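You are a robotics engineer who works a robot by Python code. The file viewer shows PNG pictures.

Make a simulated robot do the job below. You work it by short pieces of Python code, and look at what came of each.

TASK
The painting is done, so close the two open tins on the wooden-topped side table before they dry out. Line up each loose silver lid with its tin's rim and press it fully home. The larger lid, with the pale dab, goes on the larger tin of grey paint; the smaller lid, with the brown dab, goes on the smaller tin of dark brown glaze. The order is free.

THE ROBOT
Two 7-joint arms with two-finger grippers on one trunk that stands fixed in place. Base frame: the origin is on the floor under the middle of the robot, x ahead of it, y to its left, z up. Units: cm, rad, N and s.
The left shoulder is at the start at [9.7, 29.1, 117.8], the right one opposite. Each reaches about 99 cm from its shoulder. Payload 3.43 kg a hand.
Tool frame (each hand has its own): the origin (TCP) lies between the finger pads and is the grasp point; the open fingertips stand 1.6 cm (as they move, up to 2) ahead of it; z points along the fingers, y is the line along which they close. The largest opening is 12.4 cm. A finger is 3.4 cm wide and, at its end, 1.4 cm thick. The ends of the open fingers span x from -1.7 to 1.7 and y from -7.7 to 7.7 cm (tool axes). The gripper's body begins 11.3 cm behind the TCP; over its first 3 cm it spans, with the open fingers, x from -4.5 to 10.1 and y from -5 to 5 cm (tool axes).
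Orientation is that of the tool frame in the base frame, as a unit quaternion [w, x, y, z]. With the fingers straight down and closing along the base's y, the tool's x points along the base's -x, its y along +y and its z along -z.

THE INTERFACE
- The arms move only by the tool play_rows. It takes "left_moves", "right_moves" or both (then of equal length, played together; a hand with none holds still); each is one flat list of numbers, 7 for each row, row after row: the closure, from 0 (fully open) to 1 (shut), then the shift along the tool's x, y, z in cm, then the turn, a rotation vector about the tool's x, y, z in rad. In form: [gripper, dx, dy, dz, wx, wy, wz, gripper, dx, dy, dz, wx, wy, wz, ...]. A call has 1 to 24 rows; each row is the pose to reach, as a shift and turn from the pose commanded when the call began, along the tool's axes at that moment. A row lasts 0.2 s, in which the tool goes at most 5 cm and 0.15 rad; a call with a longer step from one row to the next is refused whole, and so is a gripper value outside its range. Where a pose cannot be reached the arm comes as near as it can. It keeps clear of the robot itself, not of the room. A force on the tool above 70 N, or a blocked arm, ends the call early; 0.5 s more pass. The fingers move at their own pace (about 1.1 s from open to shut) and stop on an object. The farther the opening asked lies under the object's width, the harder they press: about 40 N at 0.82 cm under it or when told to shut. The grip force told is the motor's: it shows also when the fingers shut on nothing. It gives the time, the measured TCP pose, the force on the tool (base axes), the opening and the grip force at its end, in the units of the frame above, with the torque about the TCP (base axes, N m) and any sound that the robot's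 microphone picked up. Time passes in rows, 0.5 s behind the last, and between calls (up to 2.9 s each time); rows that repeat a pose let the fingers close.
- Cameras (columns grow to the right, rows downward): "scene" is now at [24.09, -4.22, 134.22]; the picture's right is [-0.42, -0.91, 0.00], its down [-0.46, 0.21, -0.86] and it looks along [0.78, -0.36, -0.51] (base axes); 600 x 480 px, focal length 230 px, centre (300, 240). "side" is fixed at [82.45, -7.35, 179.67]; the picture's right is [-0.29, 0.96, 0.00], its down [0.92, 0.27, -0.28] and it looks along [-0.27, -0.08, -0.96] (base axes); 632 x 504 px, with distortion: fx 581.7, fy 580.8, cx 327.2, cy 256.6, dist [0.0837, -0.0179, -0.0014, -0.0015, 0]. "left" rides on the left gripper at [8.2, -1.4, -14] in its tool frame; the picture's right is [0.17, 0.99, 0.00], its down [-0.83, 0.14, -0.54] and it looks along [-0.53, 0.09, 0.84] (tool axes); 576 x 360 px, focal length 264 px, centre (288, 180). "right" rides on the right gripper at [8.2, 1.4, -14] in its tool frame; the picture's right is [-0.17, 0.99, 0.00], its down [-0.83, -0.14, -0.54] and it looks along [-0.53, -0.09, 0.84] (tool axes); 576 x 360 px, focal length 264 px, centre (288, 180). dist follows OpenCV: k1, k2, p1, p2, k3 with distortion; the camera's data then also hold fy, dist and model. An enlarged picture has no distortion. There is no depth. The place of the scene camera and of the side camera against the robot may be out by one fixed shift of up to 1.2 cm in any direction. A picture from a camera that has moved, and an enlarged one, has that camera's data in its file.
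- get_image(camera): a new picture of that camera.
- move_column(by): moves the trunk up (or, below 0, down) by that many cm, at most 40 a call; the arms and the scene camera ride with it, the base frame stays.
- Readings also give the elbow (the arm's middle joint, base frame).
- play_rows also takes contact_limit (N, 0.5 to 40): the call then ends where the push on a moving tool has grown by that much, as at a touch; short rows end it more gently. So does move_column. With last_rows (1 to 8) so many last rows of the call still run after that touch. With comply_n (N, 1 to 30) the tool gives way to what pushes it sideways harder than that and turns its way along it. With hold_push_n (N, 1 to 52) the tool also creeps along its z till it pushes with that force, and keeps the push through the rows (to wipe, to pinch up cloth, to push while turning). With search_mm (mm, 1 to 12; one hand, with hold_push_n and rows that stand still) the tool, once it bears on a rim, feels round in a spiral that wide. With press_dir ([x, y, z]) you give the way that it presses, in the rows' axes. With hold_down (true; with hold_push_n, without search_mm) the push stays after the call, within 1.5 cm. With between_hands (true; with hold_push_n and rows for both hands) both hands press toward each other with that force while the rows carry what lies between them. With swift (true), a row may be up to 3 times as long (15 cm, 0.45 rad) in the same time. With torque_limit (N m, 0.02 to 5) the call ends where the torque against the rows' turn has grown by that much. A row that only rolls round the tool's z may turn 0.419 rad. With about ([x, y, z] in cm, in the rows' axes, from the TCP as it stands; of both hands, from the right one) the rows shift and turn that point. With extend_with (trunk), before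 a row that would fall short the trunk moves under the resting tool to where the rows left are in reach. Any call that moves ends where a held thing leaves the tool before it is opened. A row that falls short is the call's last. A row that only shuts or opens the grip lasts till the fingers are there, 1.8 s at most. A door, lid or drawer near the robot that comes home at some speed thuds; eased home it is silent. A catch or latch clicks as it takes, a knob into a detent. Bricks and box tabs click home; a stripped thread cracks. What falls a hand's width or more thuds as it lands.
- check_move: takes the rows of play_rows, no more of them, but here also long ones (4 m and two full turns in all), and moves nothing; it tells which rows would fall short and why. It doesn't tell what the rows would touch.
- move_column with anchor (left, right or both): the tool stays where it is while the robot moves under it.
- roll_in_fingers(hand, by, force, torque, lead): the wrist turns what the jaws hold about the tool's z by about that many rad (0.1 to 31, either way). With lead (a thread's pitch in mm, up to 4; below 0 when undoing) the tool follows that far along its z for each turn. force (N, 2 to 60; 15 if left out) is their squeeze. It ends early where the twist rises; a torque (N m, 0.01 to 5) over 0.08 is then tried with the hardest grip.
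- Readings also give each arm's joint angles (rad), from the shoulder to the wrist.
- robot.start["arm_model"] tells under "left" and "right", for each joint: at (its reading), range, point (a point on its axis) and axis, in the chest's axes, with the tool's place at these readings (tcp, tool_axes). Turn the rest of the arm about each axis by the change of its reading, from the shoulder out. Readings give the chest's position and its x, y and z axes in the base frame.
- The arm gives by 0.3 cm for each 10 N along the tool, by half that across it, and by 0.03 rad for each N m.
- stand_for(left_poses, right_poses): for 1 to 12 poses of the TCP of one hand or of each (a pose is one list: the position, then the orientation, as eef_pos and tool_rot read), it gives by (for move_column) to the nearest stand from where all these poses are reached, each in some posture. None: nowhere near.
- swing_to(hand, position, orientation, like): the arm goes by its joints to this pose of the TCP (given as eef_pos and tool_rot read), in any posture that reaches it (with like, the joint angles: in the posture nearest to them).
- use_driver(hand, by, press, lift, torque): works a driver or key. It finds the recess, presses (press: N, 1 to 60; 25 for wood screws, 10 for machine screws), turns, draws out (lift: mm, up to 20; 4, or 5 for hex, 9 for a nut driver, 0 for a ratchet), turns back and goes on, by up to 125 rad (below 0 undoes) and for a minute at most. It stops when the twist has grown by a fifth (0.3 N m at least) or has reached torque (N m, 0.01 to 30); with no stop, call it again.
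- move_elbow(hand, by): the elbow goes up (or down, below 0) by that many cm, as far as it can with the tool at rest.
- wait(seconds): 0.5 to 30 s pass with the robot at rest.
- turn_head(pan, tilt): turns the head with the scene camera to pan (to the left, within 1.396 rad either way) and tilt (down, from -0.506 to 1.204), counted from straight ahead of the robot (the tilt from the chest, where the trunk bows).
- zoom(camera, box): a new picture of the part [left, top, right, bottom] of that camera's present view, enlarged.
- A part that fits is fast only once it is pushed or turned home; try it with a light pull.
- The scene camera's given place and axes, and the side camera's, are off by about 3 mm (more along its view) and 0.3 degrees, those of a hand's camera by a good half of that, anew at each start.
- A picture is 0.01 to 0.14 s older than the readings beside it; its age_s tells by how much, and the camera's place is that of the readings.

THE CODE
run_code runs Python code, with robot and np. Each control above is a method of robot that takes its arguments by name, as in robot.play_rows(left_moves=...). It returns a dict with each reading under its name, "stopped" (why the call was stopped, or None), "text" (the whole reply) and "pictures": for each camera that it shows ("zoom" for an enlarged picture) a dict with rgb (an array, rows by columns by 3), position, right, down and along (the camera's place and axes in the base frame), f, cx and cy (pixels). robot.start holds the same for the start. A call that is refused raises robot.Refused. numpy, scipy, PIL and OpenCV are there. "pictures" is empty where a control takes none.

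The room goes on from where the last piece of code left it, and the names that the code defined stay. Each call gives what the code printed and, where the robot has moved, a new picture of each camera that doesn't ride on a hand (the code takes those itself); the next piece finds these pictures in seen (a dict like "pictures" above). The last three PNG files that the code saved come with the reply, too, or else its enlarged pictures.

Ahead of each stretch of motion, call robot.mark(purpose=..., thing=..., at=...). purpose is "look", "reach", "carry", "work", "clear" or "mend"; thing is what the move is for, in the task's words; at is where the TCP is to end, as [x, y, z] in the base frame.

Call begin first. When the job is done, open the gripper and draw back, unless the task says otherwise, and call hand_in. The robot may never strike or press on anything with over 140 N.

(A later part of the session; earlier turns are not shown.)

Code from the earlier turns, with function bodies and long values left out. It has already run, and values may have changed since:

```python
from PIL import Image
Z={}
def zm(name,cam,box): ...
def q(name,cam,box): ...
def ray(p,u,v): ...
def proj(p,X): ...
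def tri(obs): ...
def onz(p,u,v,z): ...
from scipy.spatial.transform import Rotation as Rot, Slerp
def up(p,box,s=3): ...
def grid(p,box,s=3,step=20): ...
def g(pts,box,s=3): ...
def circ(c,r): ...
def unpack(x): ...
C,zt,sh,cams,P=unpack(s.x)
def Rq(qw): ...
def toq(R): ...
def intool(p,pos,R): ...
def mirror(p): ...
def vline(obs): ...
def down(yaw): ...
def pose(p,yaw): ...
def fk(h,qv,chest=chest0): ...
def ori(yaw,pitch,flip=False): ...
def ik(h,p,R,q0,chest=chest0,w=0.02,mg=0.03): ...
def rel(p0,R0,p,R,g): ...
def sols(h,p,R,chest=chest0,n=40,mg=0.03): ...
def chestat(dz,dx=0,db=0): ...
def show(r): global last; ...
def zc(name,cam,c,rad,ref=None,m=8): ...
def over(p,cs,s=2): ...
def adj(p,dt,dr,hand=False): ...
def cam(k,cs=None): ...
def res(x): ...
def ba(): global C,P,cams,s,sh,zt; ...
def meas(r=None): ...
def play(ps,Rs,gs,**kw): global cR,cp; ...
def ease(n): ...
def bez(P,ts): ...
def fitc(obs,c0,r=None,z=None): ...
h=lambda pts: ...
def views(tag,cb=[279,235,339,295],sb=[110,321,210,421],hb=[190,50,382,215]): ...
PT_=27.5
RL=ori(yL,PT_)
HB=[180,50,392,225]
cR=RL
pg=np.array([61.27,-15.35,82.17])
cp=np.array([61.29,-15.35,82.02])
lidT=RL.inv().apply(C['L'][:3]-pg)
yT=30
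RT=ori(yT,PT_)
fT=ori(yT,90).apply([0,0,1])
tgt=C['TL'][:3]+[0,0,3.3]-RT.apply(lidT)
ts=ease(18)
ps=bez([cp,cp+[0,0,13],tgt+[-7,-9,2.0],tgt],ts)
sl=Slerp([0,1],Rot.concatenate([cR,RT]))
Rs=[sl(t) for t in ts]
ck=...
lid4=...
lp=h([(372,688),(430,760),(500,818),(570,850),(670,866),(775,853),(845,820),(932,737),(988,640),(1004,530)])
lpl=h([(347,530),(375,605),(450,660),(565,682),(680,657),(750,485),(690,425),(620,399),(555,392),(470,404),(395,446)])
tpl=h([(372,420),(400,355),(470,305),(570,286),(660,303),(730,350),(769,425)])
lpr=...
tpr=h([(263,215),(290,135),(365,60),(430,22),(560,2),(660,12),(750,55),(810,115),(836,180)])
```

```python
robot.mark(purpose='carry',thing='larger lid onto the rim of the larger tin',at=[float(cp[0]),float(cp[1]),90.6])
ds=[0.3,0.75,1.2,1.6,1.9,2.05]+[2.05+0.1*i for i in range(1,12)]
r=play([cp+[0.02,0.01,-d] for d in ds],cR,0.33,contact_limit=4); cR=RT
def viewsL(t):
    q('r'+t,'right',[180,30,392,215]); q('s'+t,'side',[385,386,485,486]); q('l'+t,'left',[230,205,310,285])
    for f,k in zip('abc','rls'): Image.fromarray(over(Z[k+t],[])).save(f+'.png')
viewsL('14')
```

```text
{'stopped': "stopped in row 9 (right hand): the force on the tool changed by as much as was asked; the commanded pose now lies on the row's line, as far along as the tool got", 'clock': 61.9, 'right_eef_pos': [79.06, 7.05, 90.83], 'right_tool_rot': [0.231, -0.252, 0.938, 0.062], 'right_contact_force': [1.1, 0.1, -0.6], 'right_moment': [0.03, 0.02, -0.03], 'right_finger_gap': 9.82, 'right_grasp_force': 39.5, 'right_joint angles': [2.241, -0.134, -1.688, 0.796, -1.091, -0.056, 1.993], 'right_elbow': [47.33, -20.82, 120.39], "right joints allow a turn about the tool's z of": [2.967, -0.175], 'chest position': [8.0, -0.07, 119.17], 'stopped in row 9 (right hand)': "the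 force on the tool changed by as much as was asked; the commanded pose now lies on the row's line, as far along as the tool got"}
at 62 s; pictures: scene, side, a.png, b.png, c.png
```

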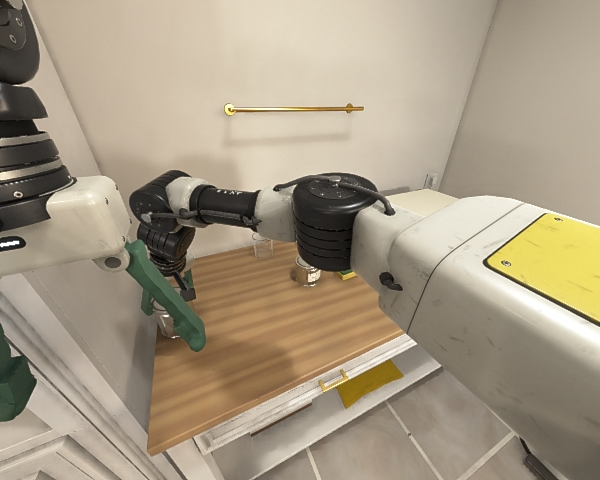

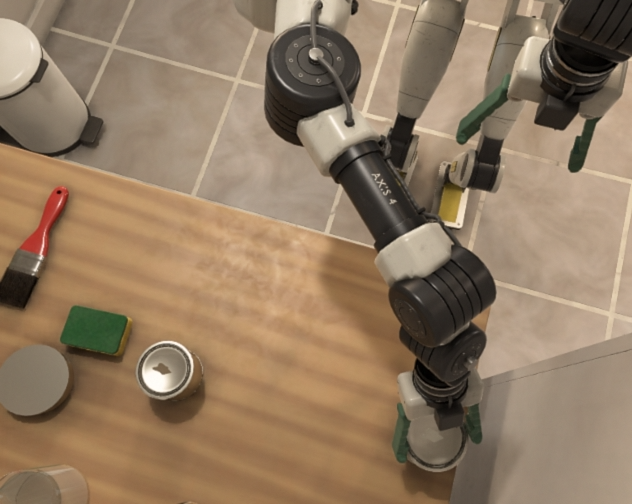

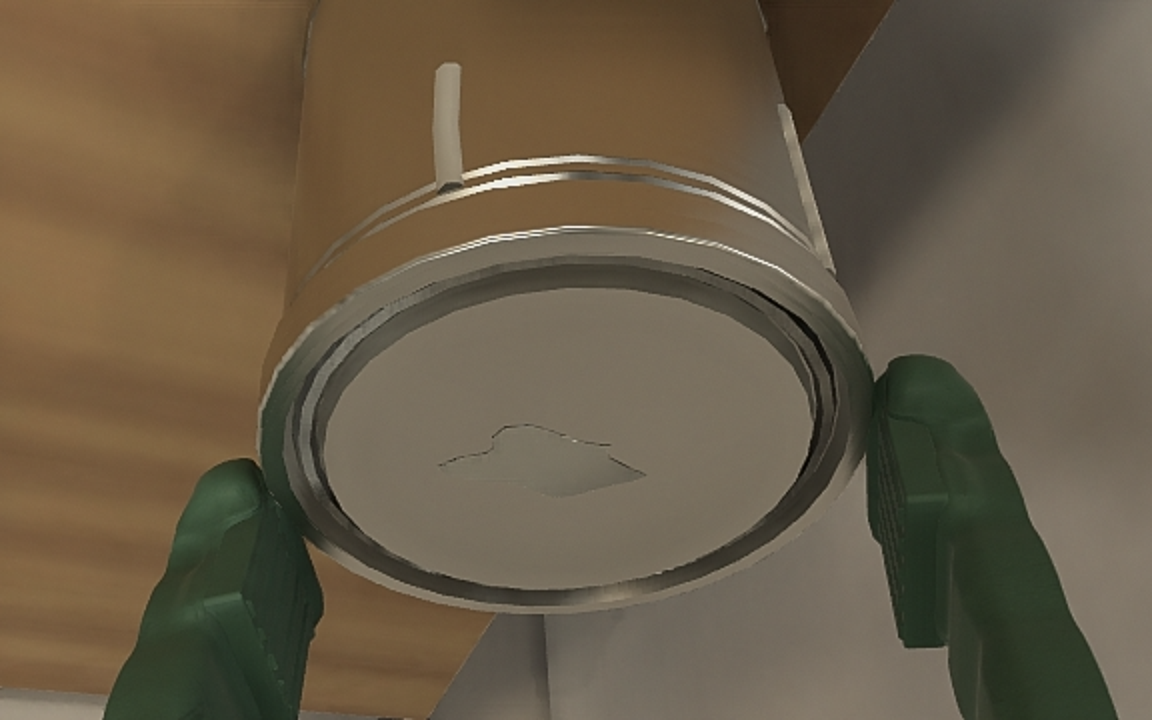

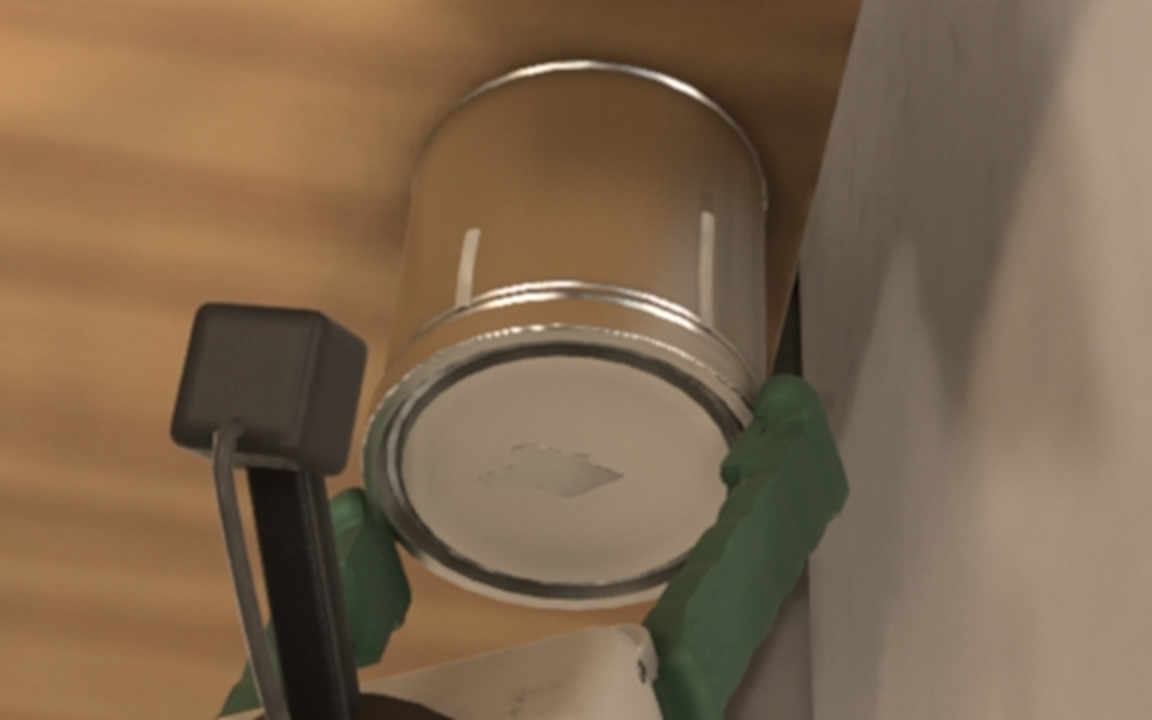

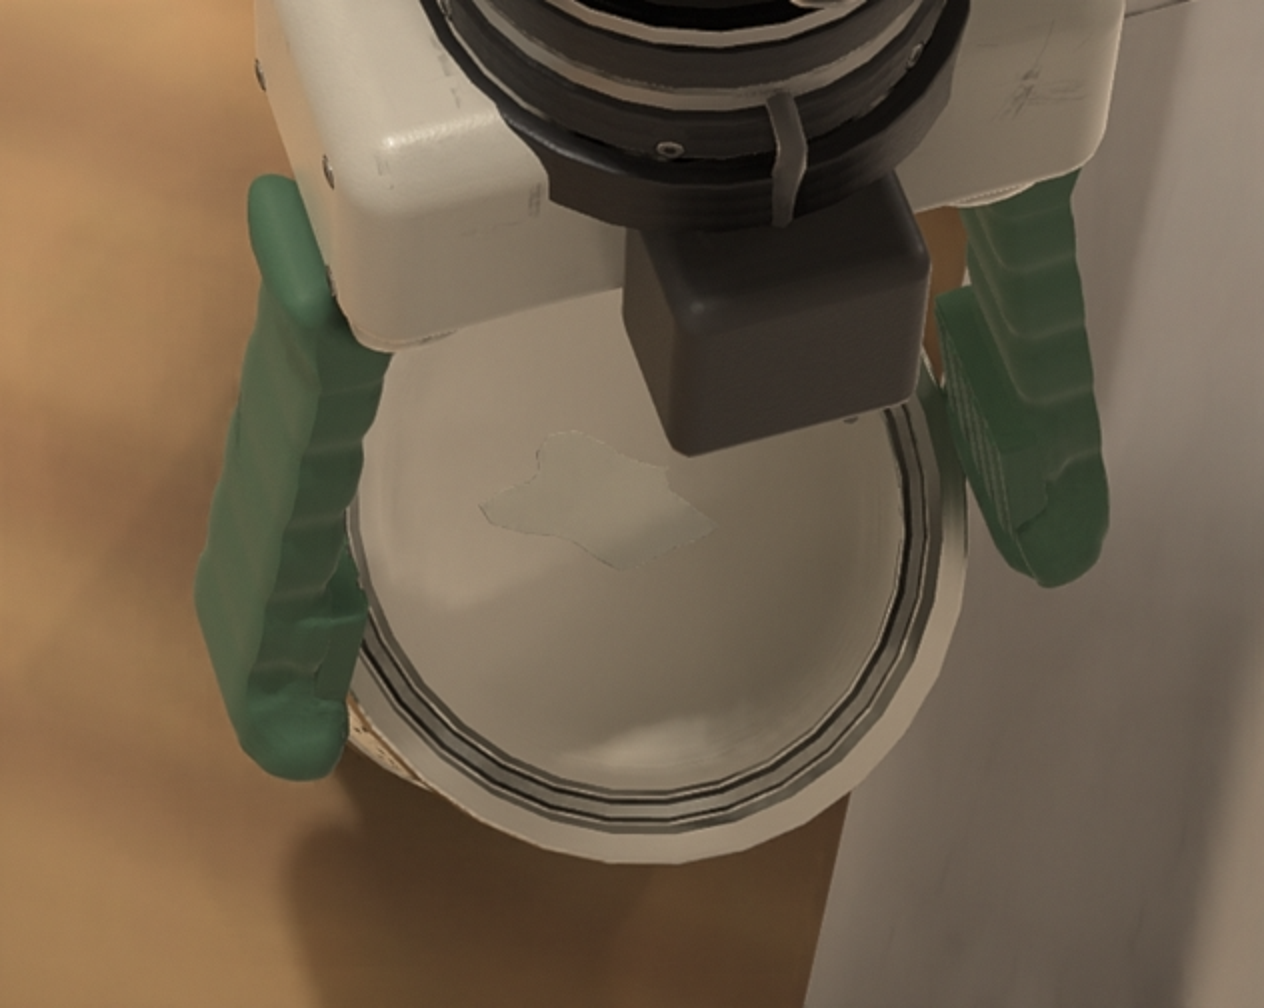

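```python
lp=h([(350,692),(405,762),(470,817),(540,849),(640,864),(735,851),(808,822),(895,740),(950,640),(968,530)])
c,e=fitc([(cam('s14'),lp)],lid4,z=89.2); off=c[:2]-[78.70,6.87]; print(c,e,off)
if np.linalg.norm(off)<0.17:
    robot.mark(purpose='work',thing='press the larger lid home on the larger tin',at=[79.06,7.05,89.8])
    pdw=ori(yT,3.5).apply([0,0,1]); pd=cR.inv().apply(pdw)
    r=play([cp]*11,cR,0.33,hold_push_n=42,press_dir=[float(a) for a in pd]); cR=RT
    viewsL('15')
```

```text
[78.787  6.88  91.434  4.851] 0.018 [0.087 0.01 ]
{'stopped': None, 'clock': 64.5, 'right_eef_pos': [79.25, 7.19, 89.89], 'right_tool_rot': [0.238, -0.255, 0.935, 0.06], 'right_contact_force': [-2.7, -3.5, 38.0], 'right_mean force': [-2.86, -3.23, 30.76], 'right_moment': [-0.31, 0.06, 0.08], 'right_finger_gap': 9.82, 'right_grasp_force': 39.2, 'right_joint angles': [2.217, -0.141, -1.691, 0.777, -1.066, -0.075, 1.972], 'right_elbow': [47.0, -20.66, 119.3], "right joints allow a turn about the tool's z of": [3.142, 0.0], 'chest position': [7.57, -0.07, 119.2], 'heard': 'snap'}
at 64 s; pictures: scene, side, a.png, b.png, c.png
```

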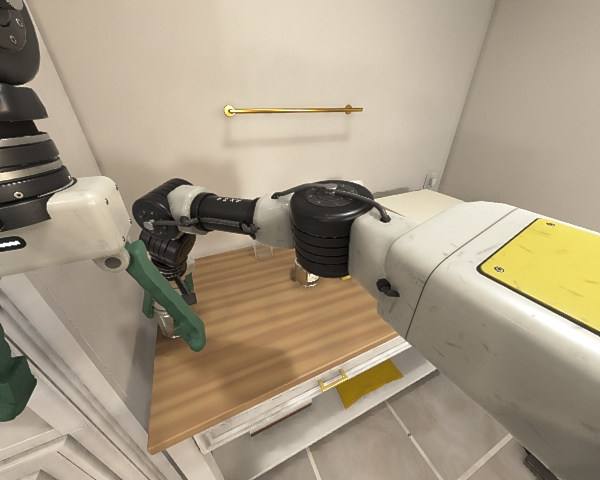

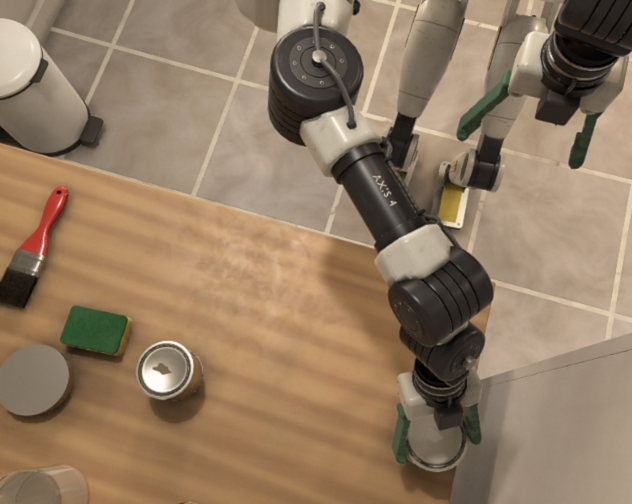

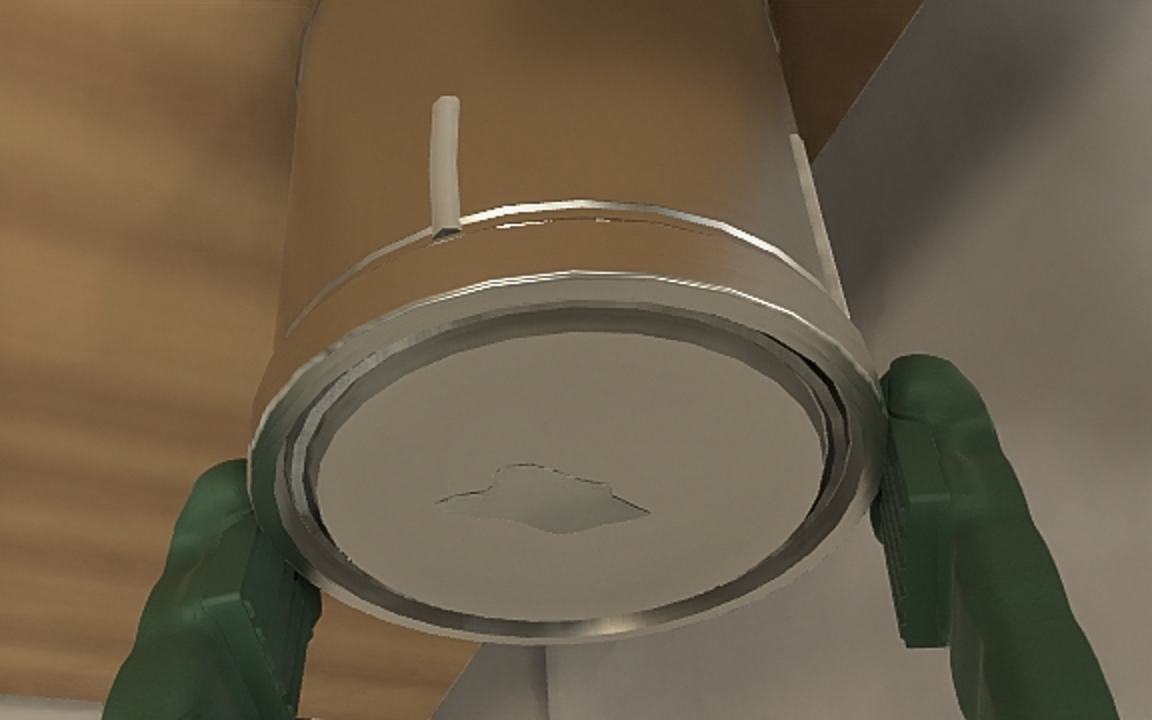

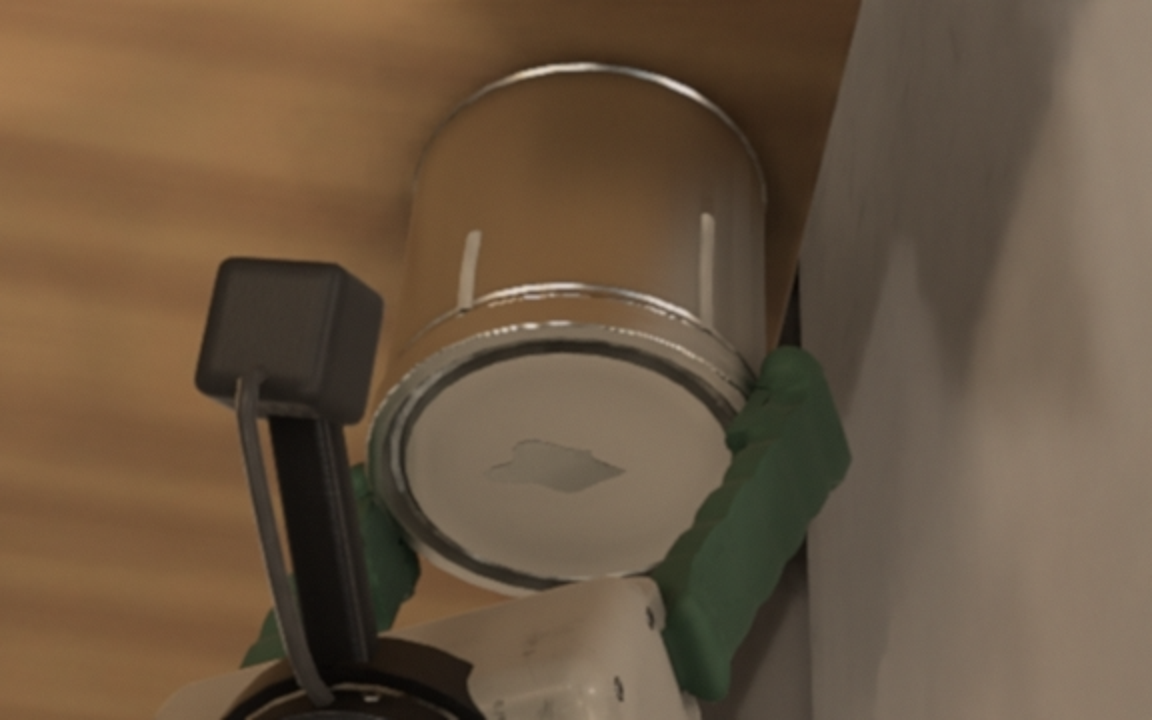

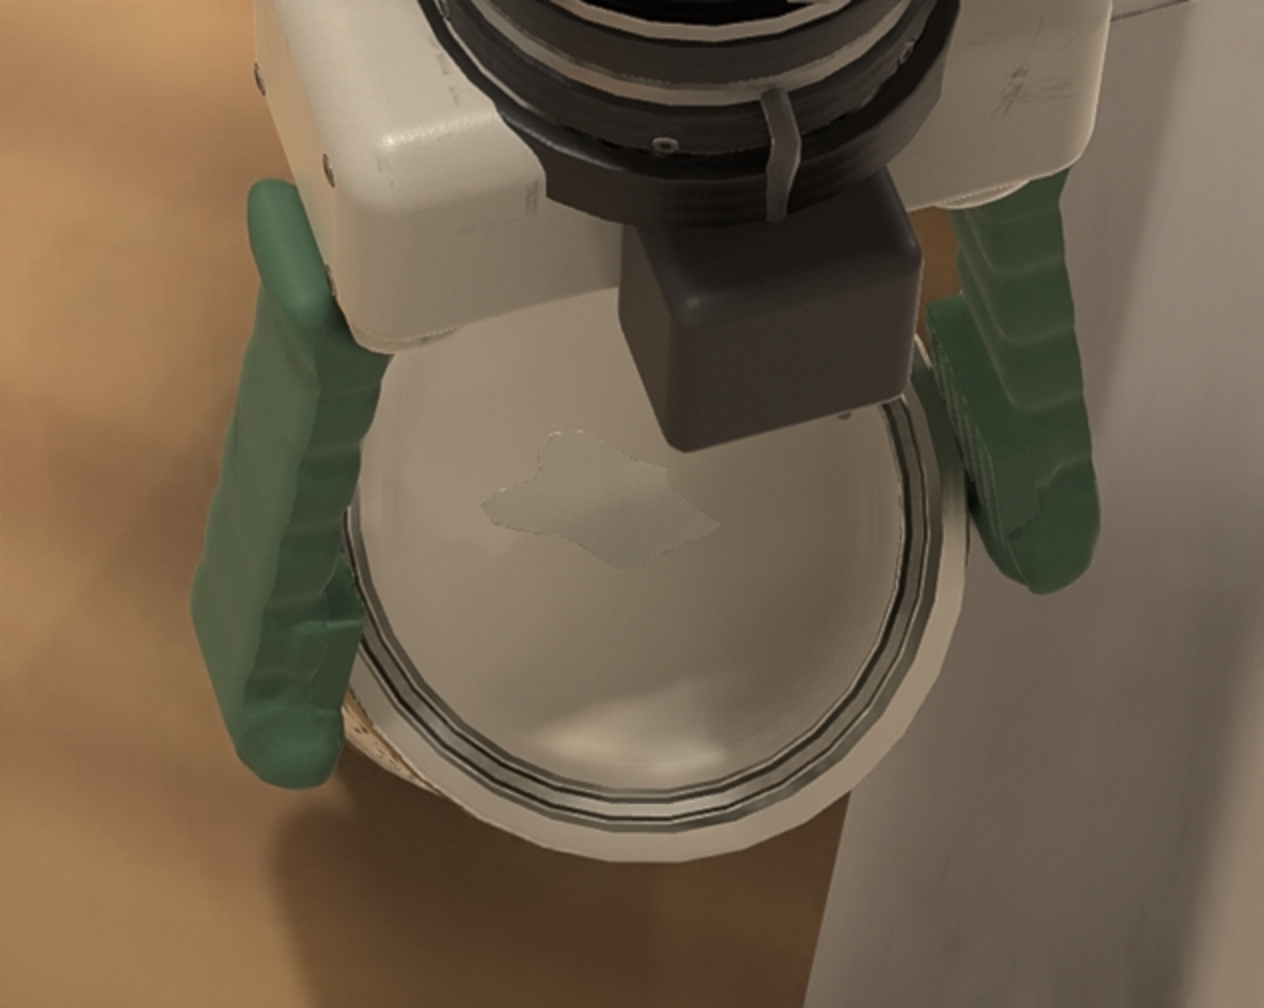

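```python
robot.mark(purpose='work',thing='light pull on the larger lid to check that it holds',at=[79.15,7.1,90.4])
zrest=89.89
r=play([cp-pdw*d+np.array([0,-0.04,0])*d/3 for d in (0.35,0.9,1.5,2.0,2.4,2.7,2.95,2.95,2.95,2.95)],cR,0.33)
viewsL('16')
```

```text
{'stopped': None, 'clock': 66.6, 'right_eef_pos': [79.16, 7.2, 90.48], 'right_tool_rot': [0.23, -0.253, 0.938, 0.062], 'right_contact_force': [-0.3, -0.5, -6.0], 'right_mean force': [0.04, -0.3, -5.23], 'right_moment': [0.02, -0.01, -0.04], 'right_finger_gap': 9.82, 'right_grasp_force': 40.0, 'right_joint angles': [2.229, -0.138, -1.672, 0.784, -1.093, -0.072, 1.976], 'right_elbow': [46.9, -20.73, 119.76], "right joints allow a turn about the tool's z of": [2.967, -0.175], 'chest position': [8.25, 0.17, 119.1]}
at 67 s; pictures: scene, side, a.png, b.png, c.png
```

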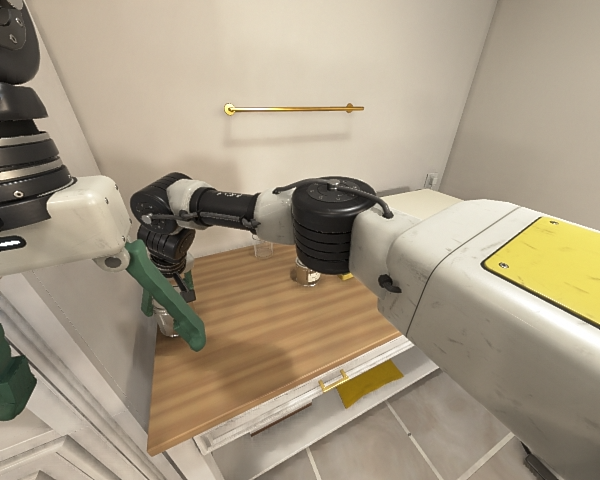

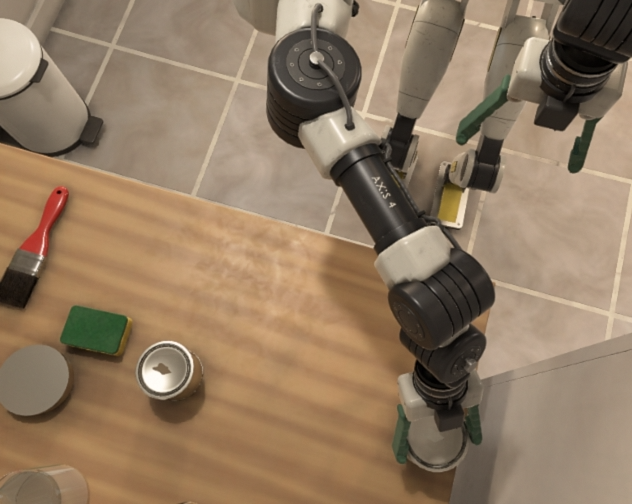

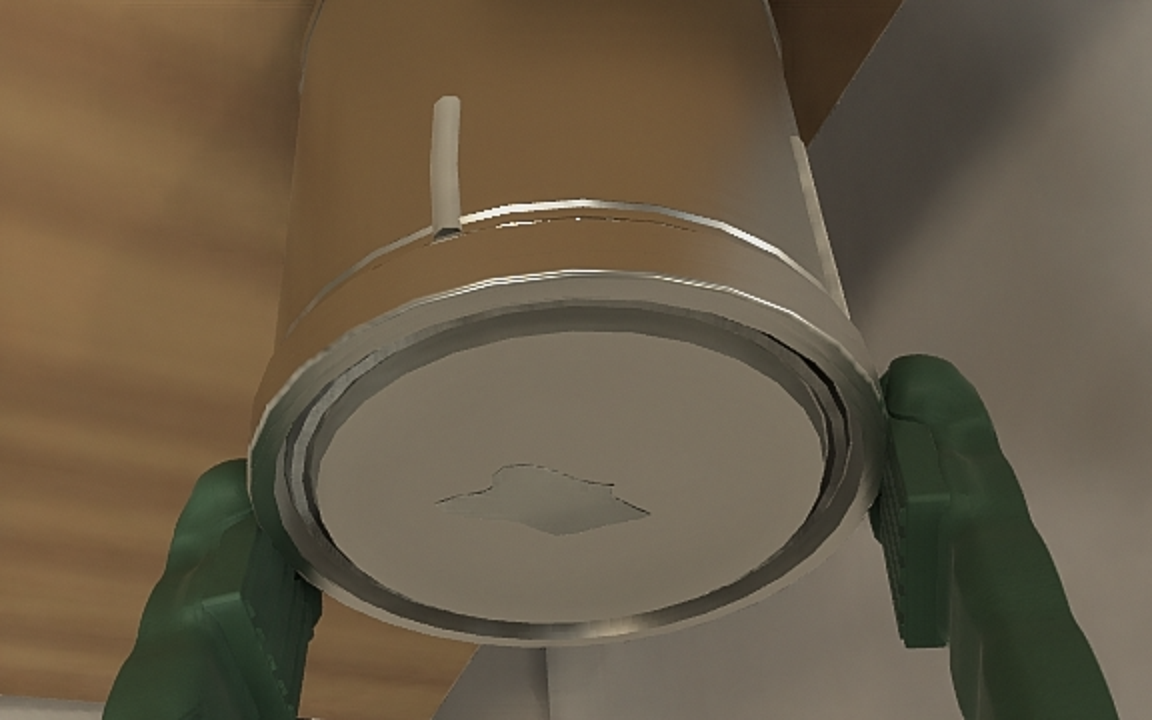

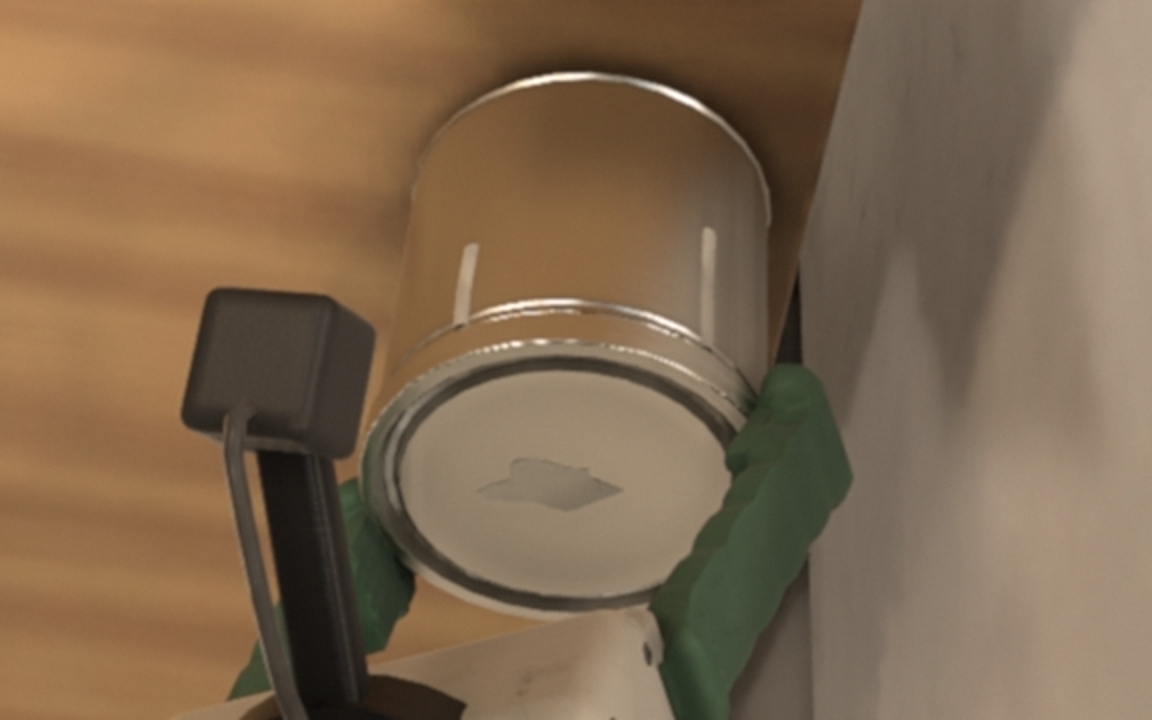

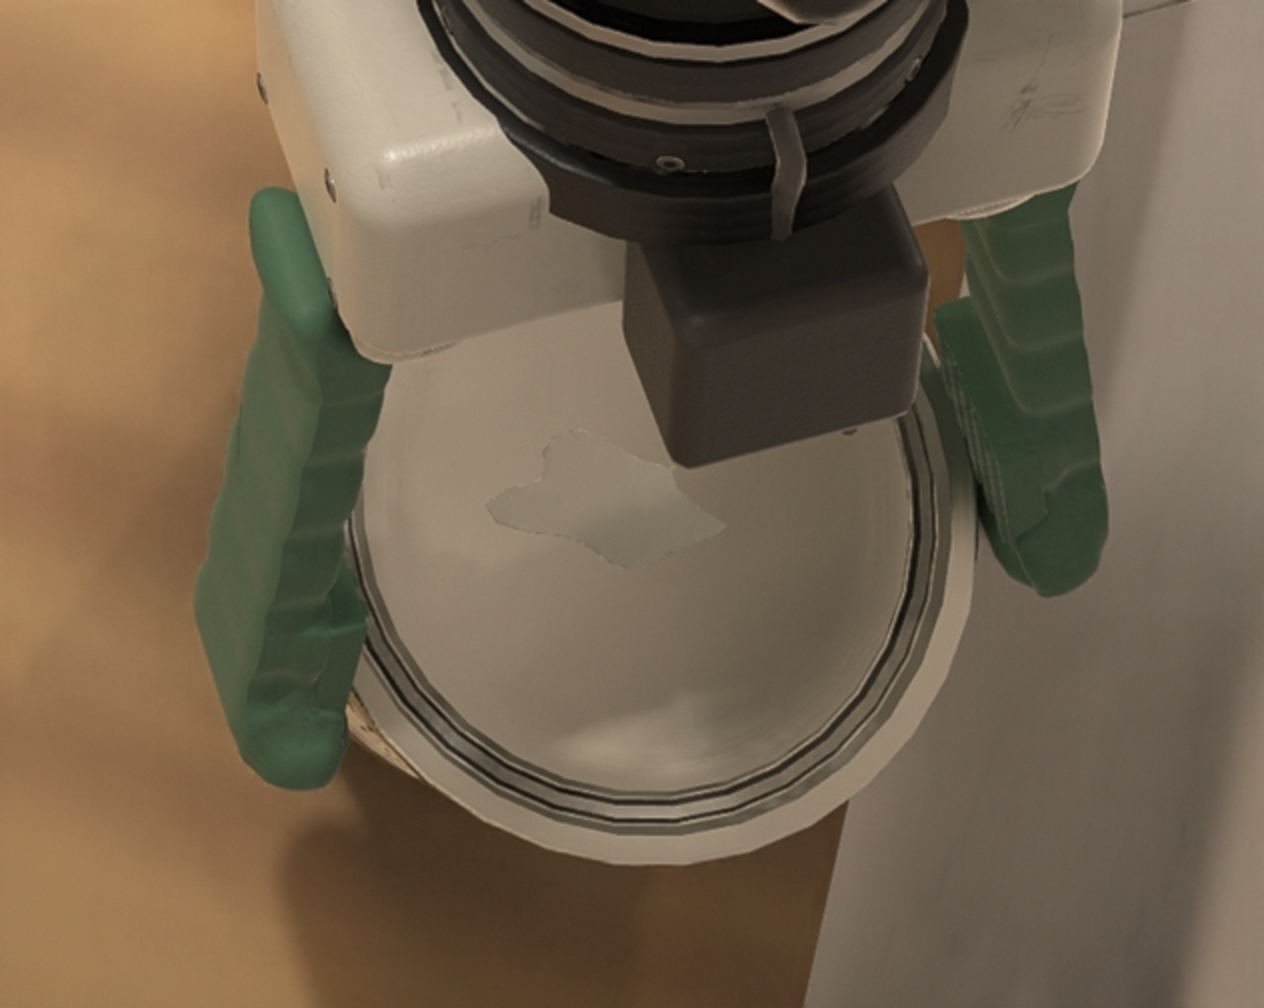

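```python
robot.mark(purpose='work',thing='set the closed larger tin back after the light pull',at=[79.16,7.15,89.9])
r=play([cp+np.array([0,-0.05*z,-z]) for z in (0.25,0.52,0.74,0.87)],cR,0.33)
if r['right_contact_force'][2]>-2.0:
    cp=np.array(r['right_eef_pos'])
    end=cp-13*fT+[0,0,9]
    ps=[cp]+bez([cp,cp-1.0*fT+[0,0,6],end+5*fT,end],ease(11))
    ck=robot.check_move(right_moves=sum([rel(cp,cR,p,cR,0) for p in ps],[]))['text']; print(ck)
    if ck.startswith('every'):
        robot.mark(purpose='clear',thing='closed larger tin',at=[float(a) for a in end])
        r=play(ps,cR,0.0)
        zc('r17','right',[78.75,6.9,85.5],5,m=45); q('s17','side',[382,386,482,486]); q('s17b','side',[117,321,217,421]); q('l17','left',[230,200,310,280])
        Image.fromarray(over(Z['r17'],[])[::-1,::-1]).save('a.png'); Image.fromarray(over(Z['l17'],[])[::-1,::-1]).save('b.png'); Image.fromarray(np.hstack([Z['s17b']['rgb'],Z['s17']['rgb']])).save('c.png')
```

```text
{'stopped': None, 'clock': 67.8, 'right_eef_pos': [79.16, 7.13, 89.94], 'right_tool_rot': [0.233, -0.254, 0.937, 0.061], 'right_contact_force': [0.5, 1.6, 1.7], 'right_moment': [-0.09, -0.19, 0.04], 'right_finger_gap': 9.82, 'right_grasp_force': 39.9, 'right_joint angles': [2.218, -0.133, -1.674, 0.794, -1.082, -0.086, 1.976], 'right_elbow': [47.36, -20.89, 119.11], "right joints allow a turn about the tool's z of": [2.967, -0.175], 'chest position': [8.2, 0.18, 119.11]}
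every row is in reach
{'stopped': None, 'clock': 71.2, 'right_eef_pos': [67.8, 0.45, 98.78], 'right_tool_rot': [0.231, -0.253, 0.937, 0.062], 'right_contact_force': [-0.3, -0.8, 0.1], 'right_moment': [0.03, 0.03, 0.01], 'right_finger_gap': 12.39, 'right_grasp_force': 0.1, 'right_joint angles': [2.421, 0.197, -1.639, 1.569, -1.236, -0.117, 2.431], 'right_elbow': [46.72, -33.52, 127.41], "right joints allow a turn about the tool's z of": [0.524, -4.887], 'chest position': [8.04, -0.09, 119.09]}
at 71 s; pictures: scene, side, a.png, b.png, c.png
```

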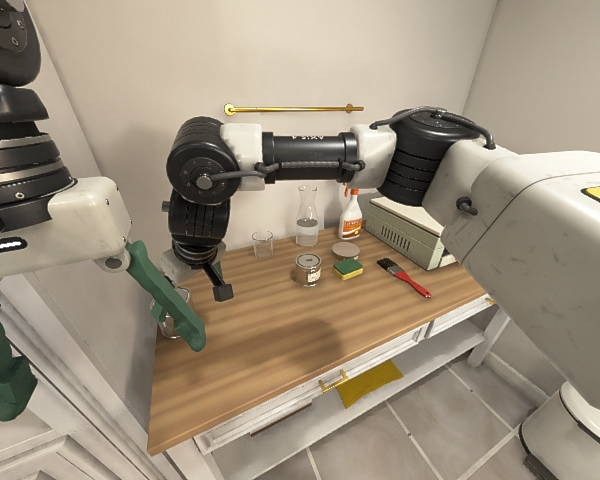

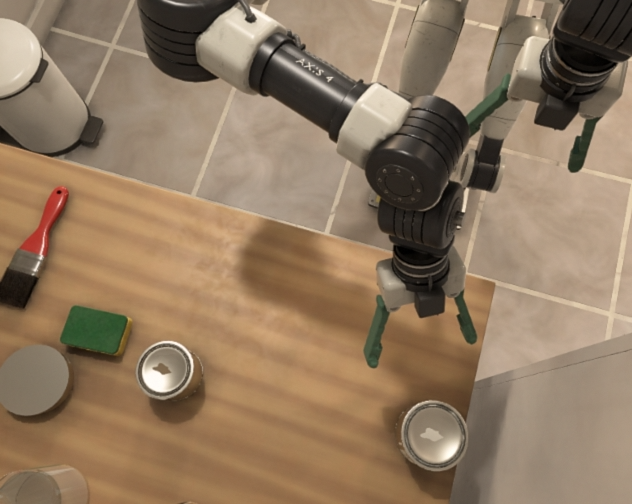

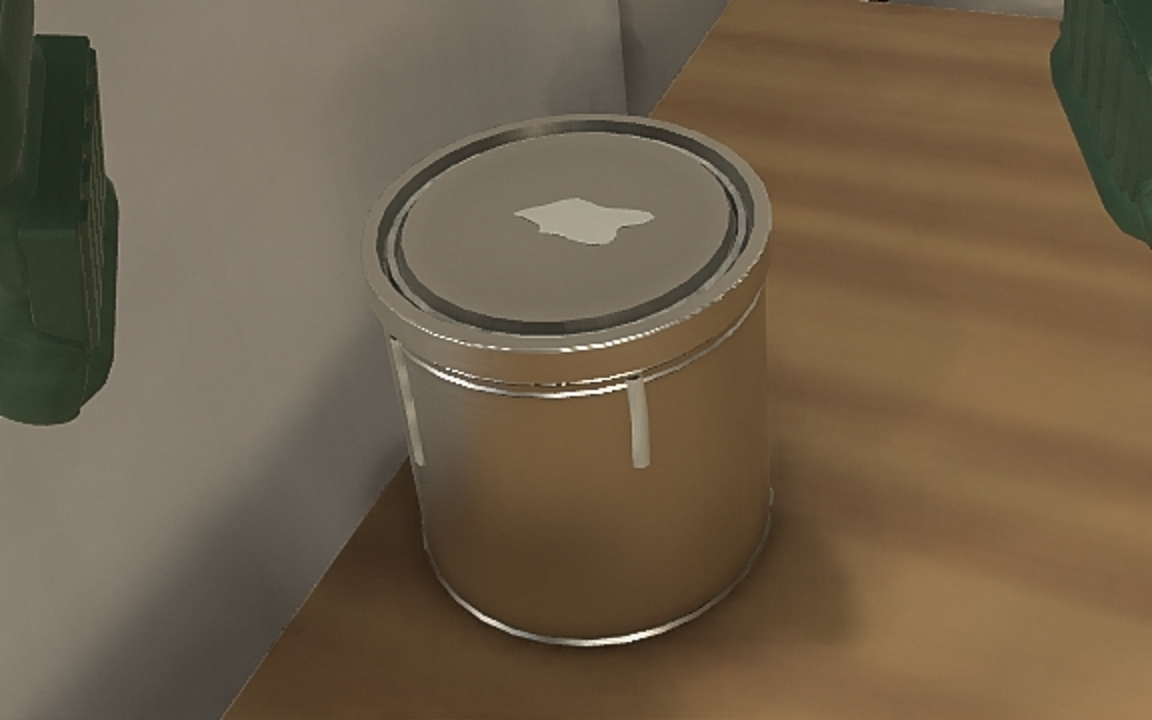

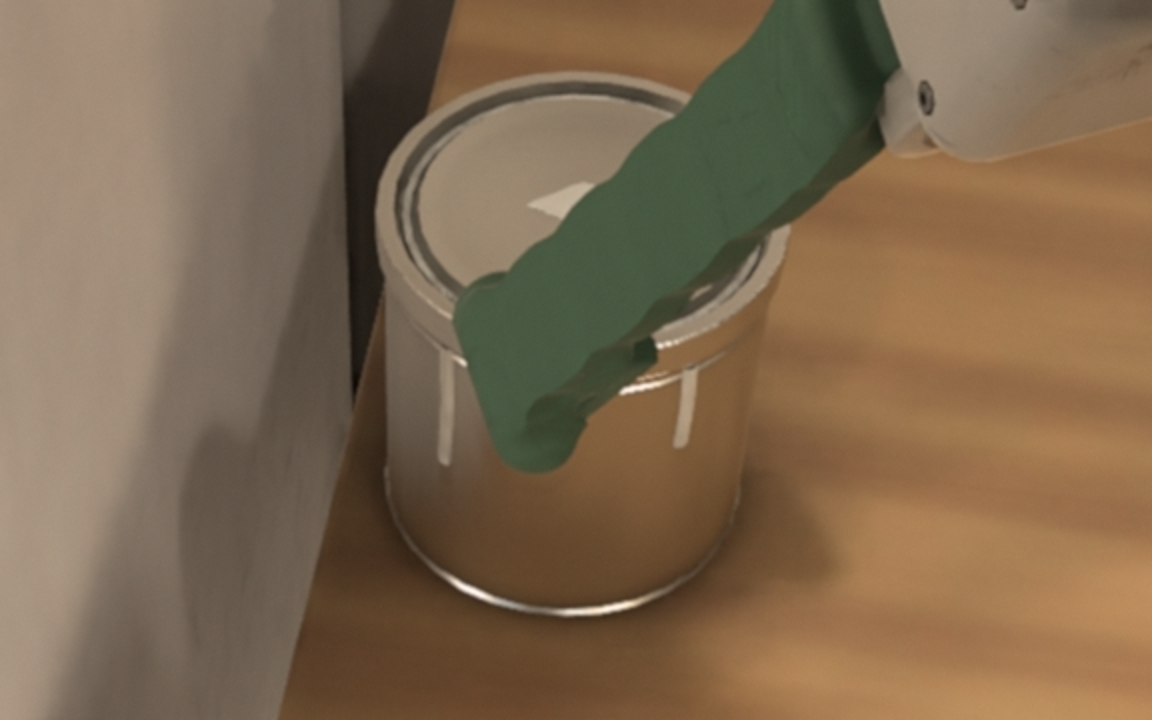

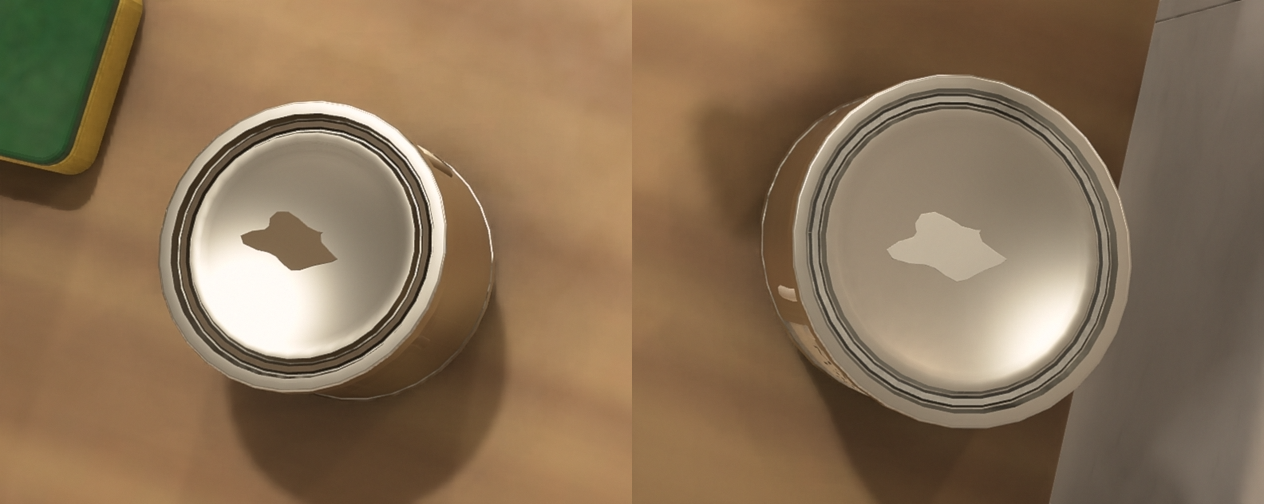

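Request:
hand_in()

```text
Handed in.
```

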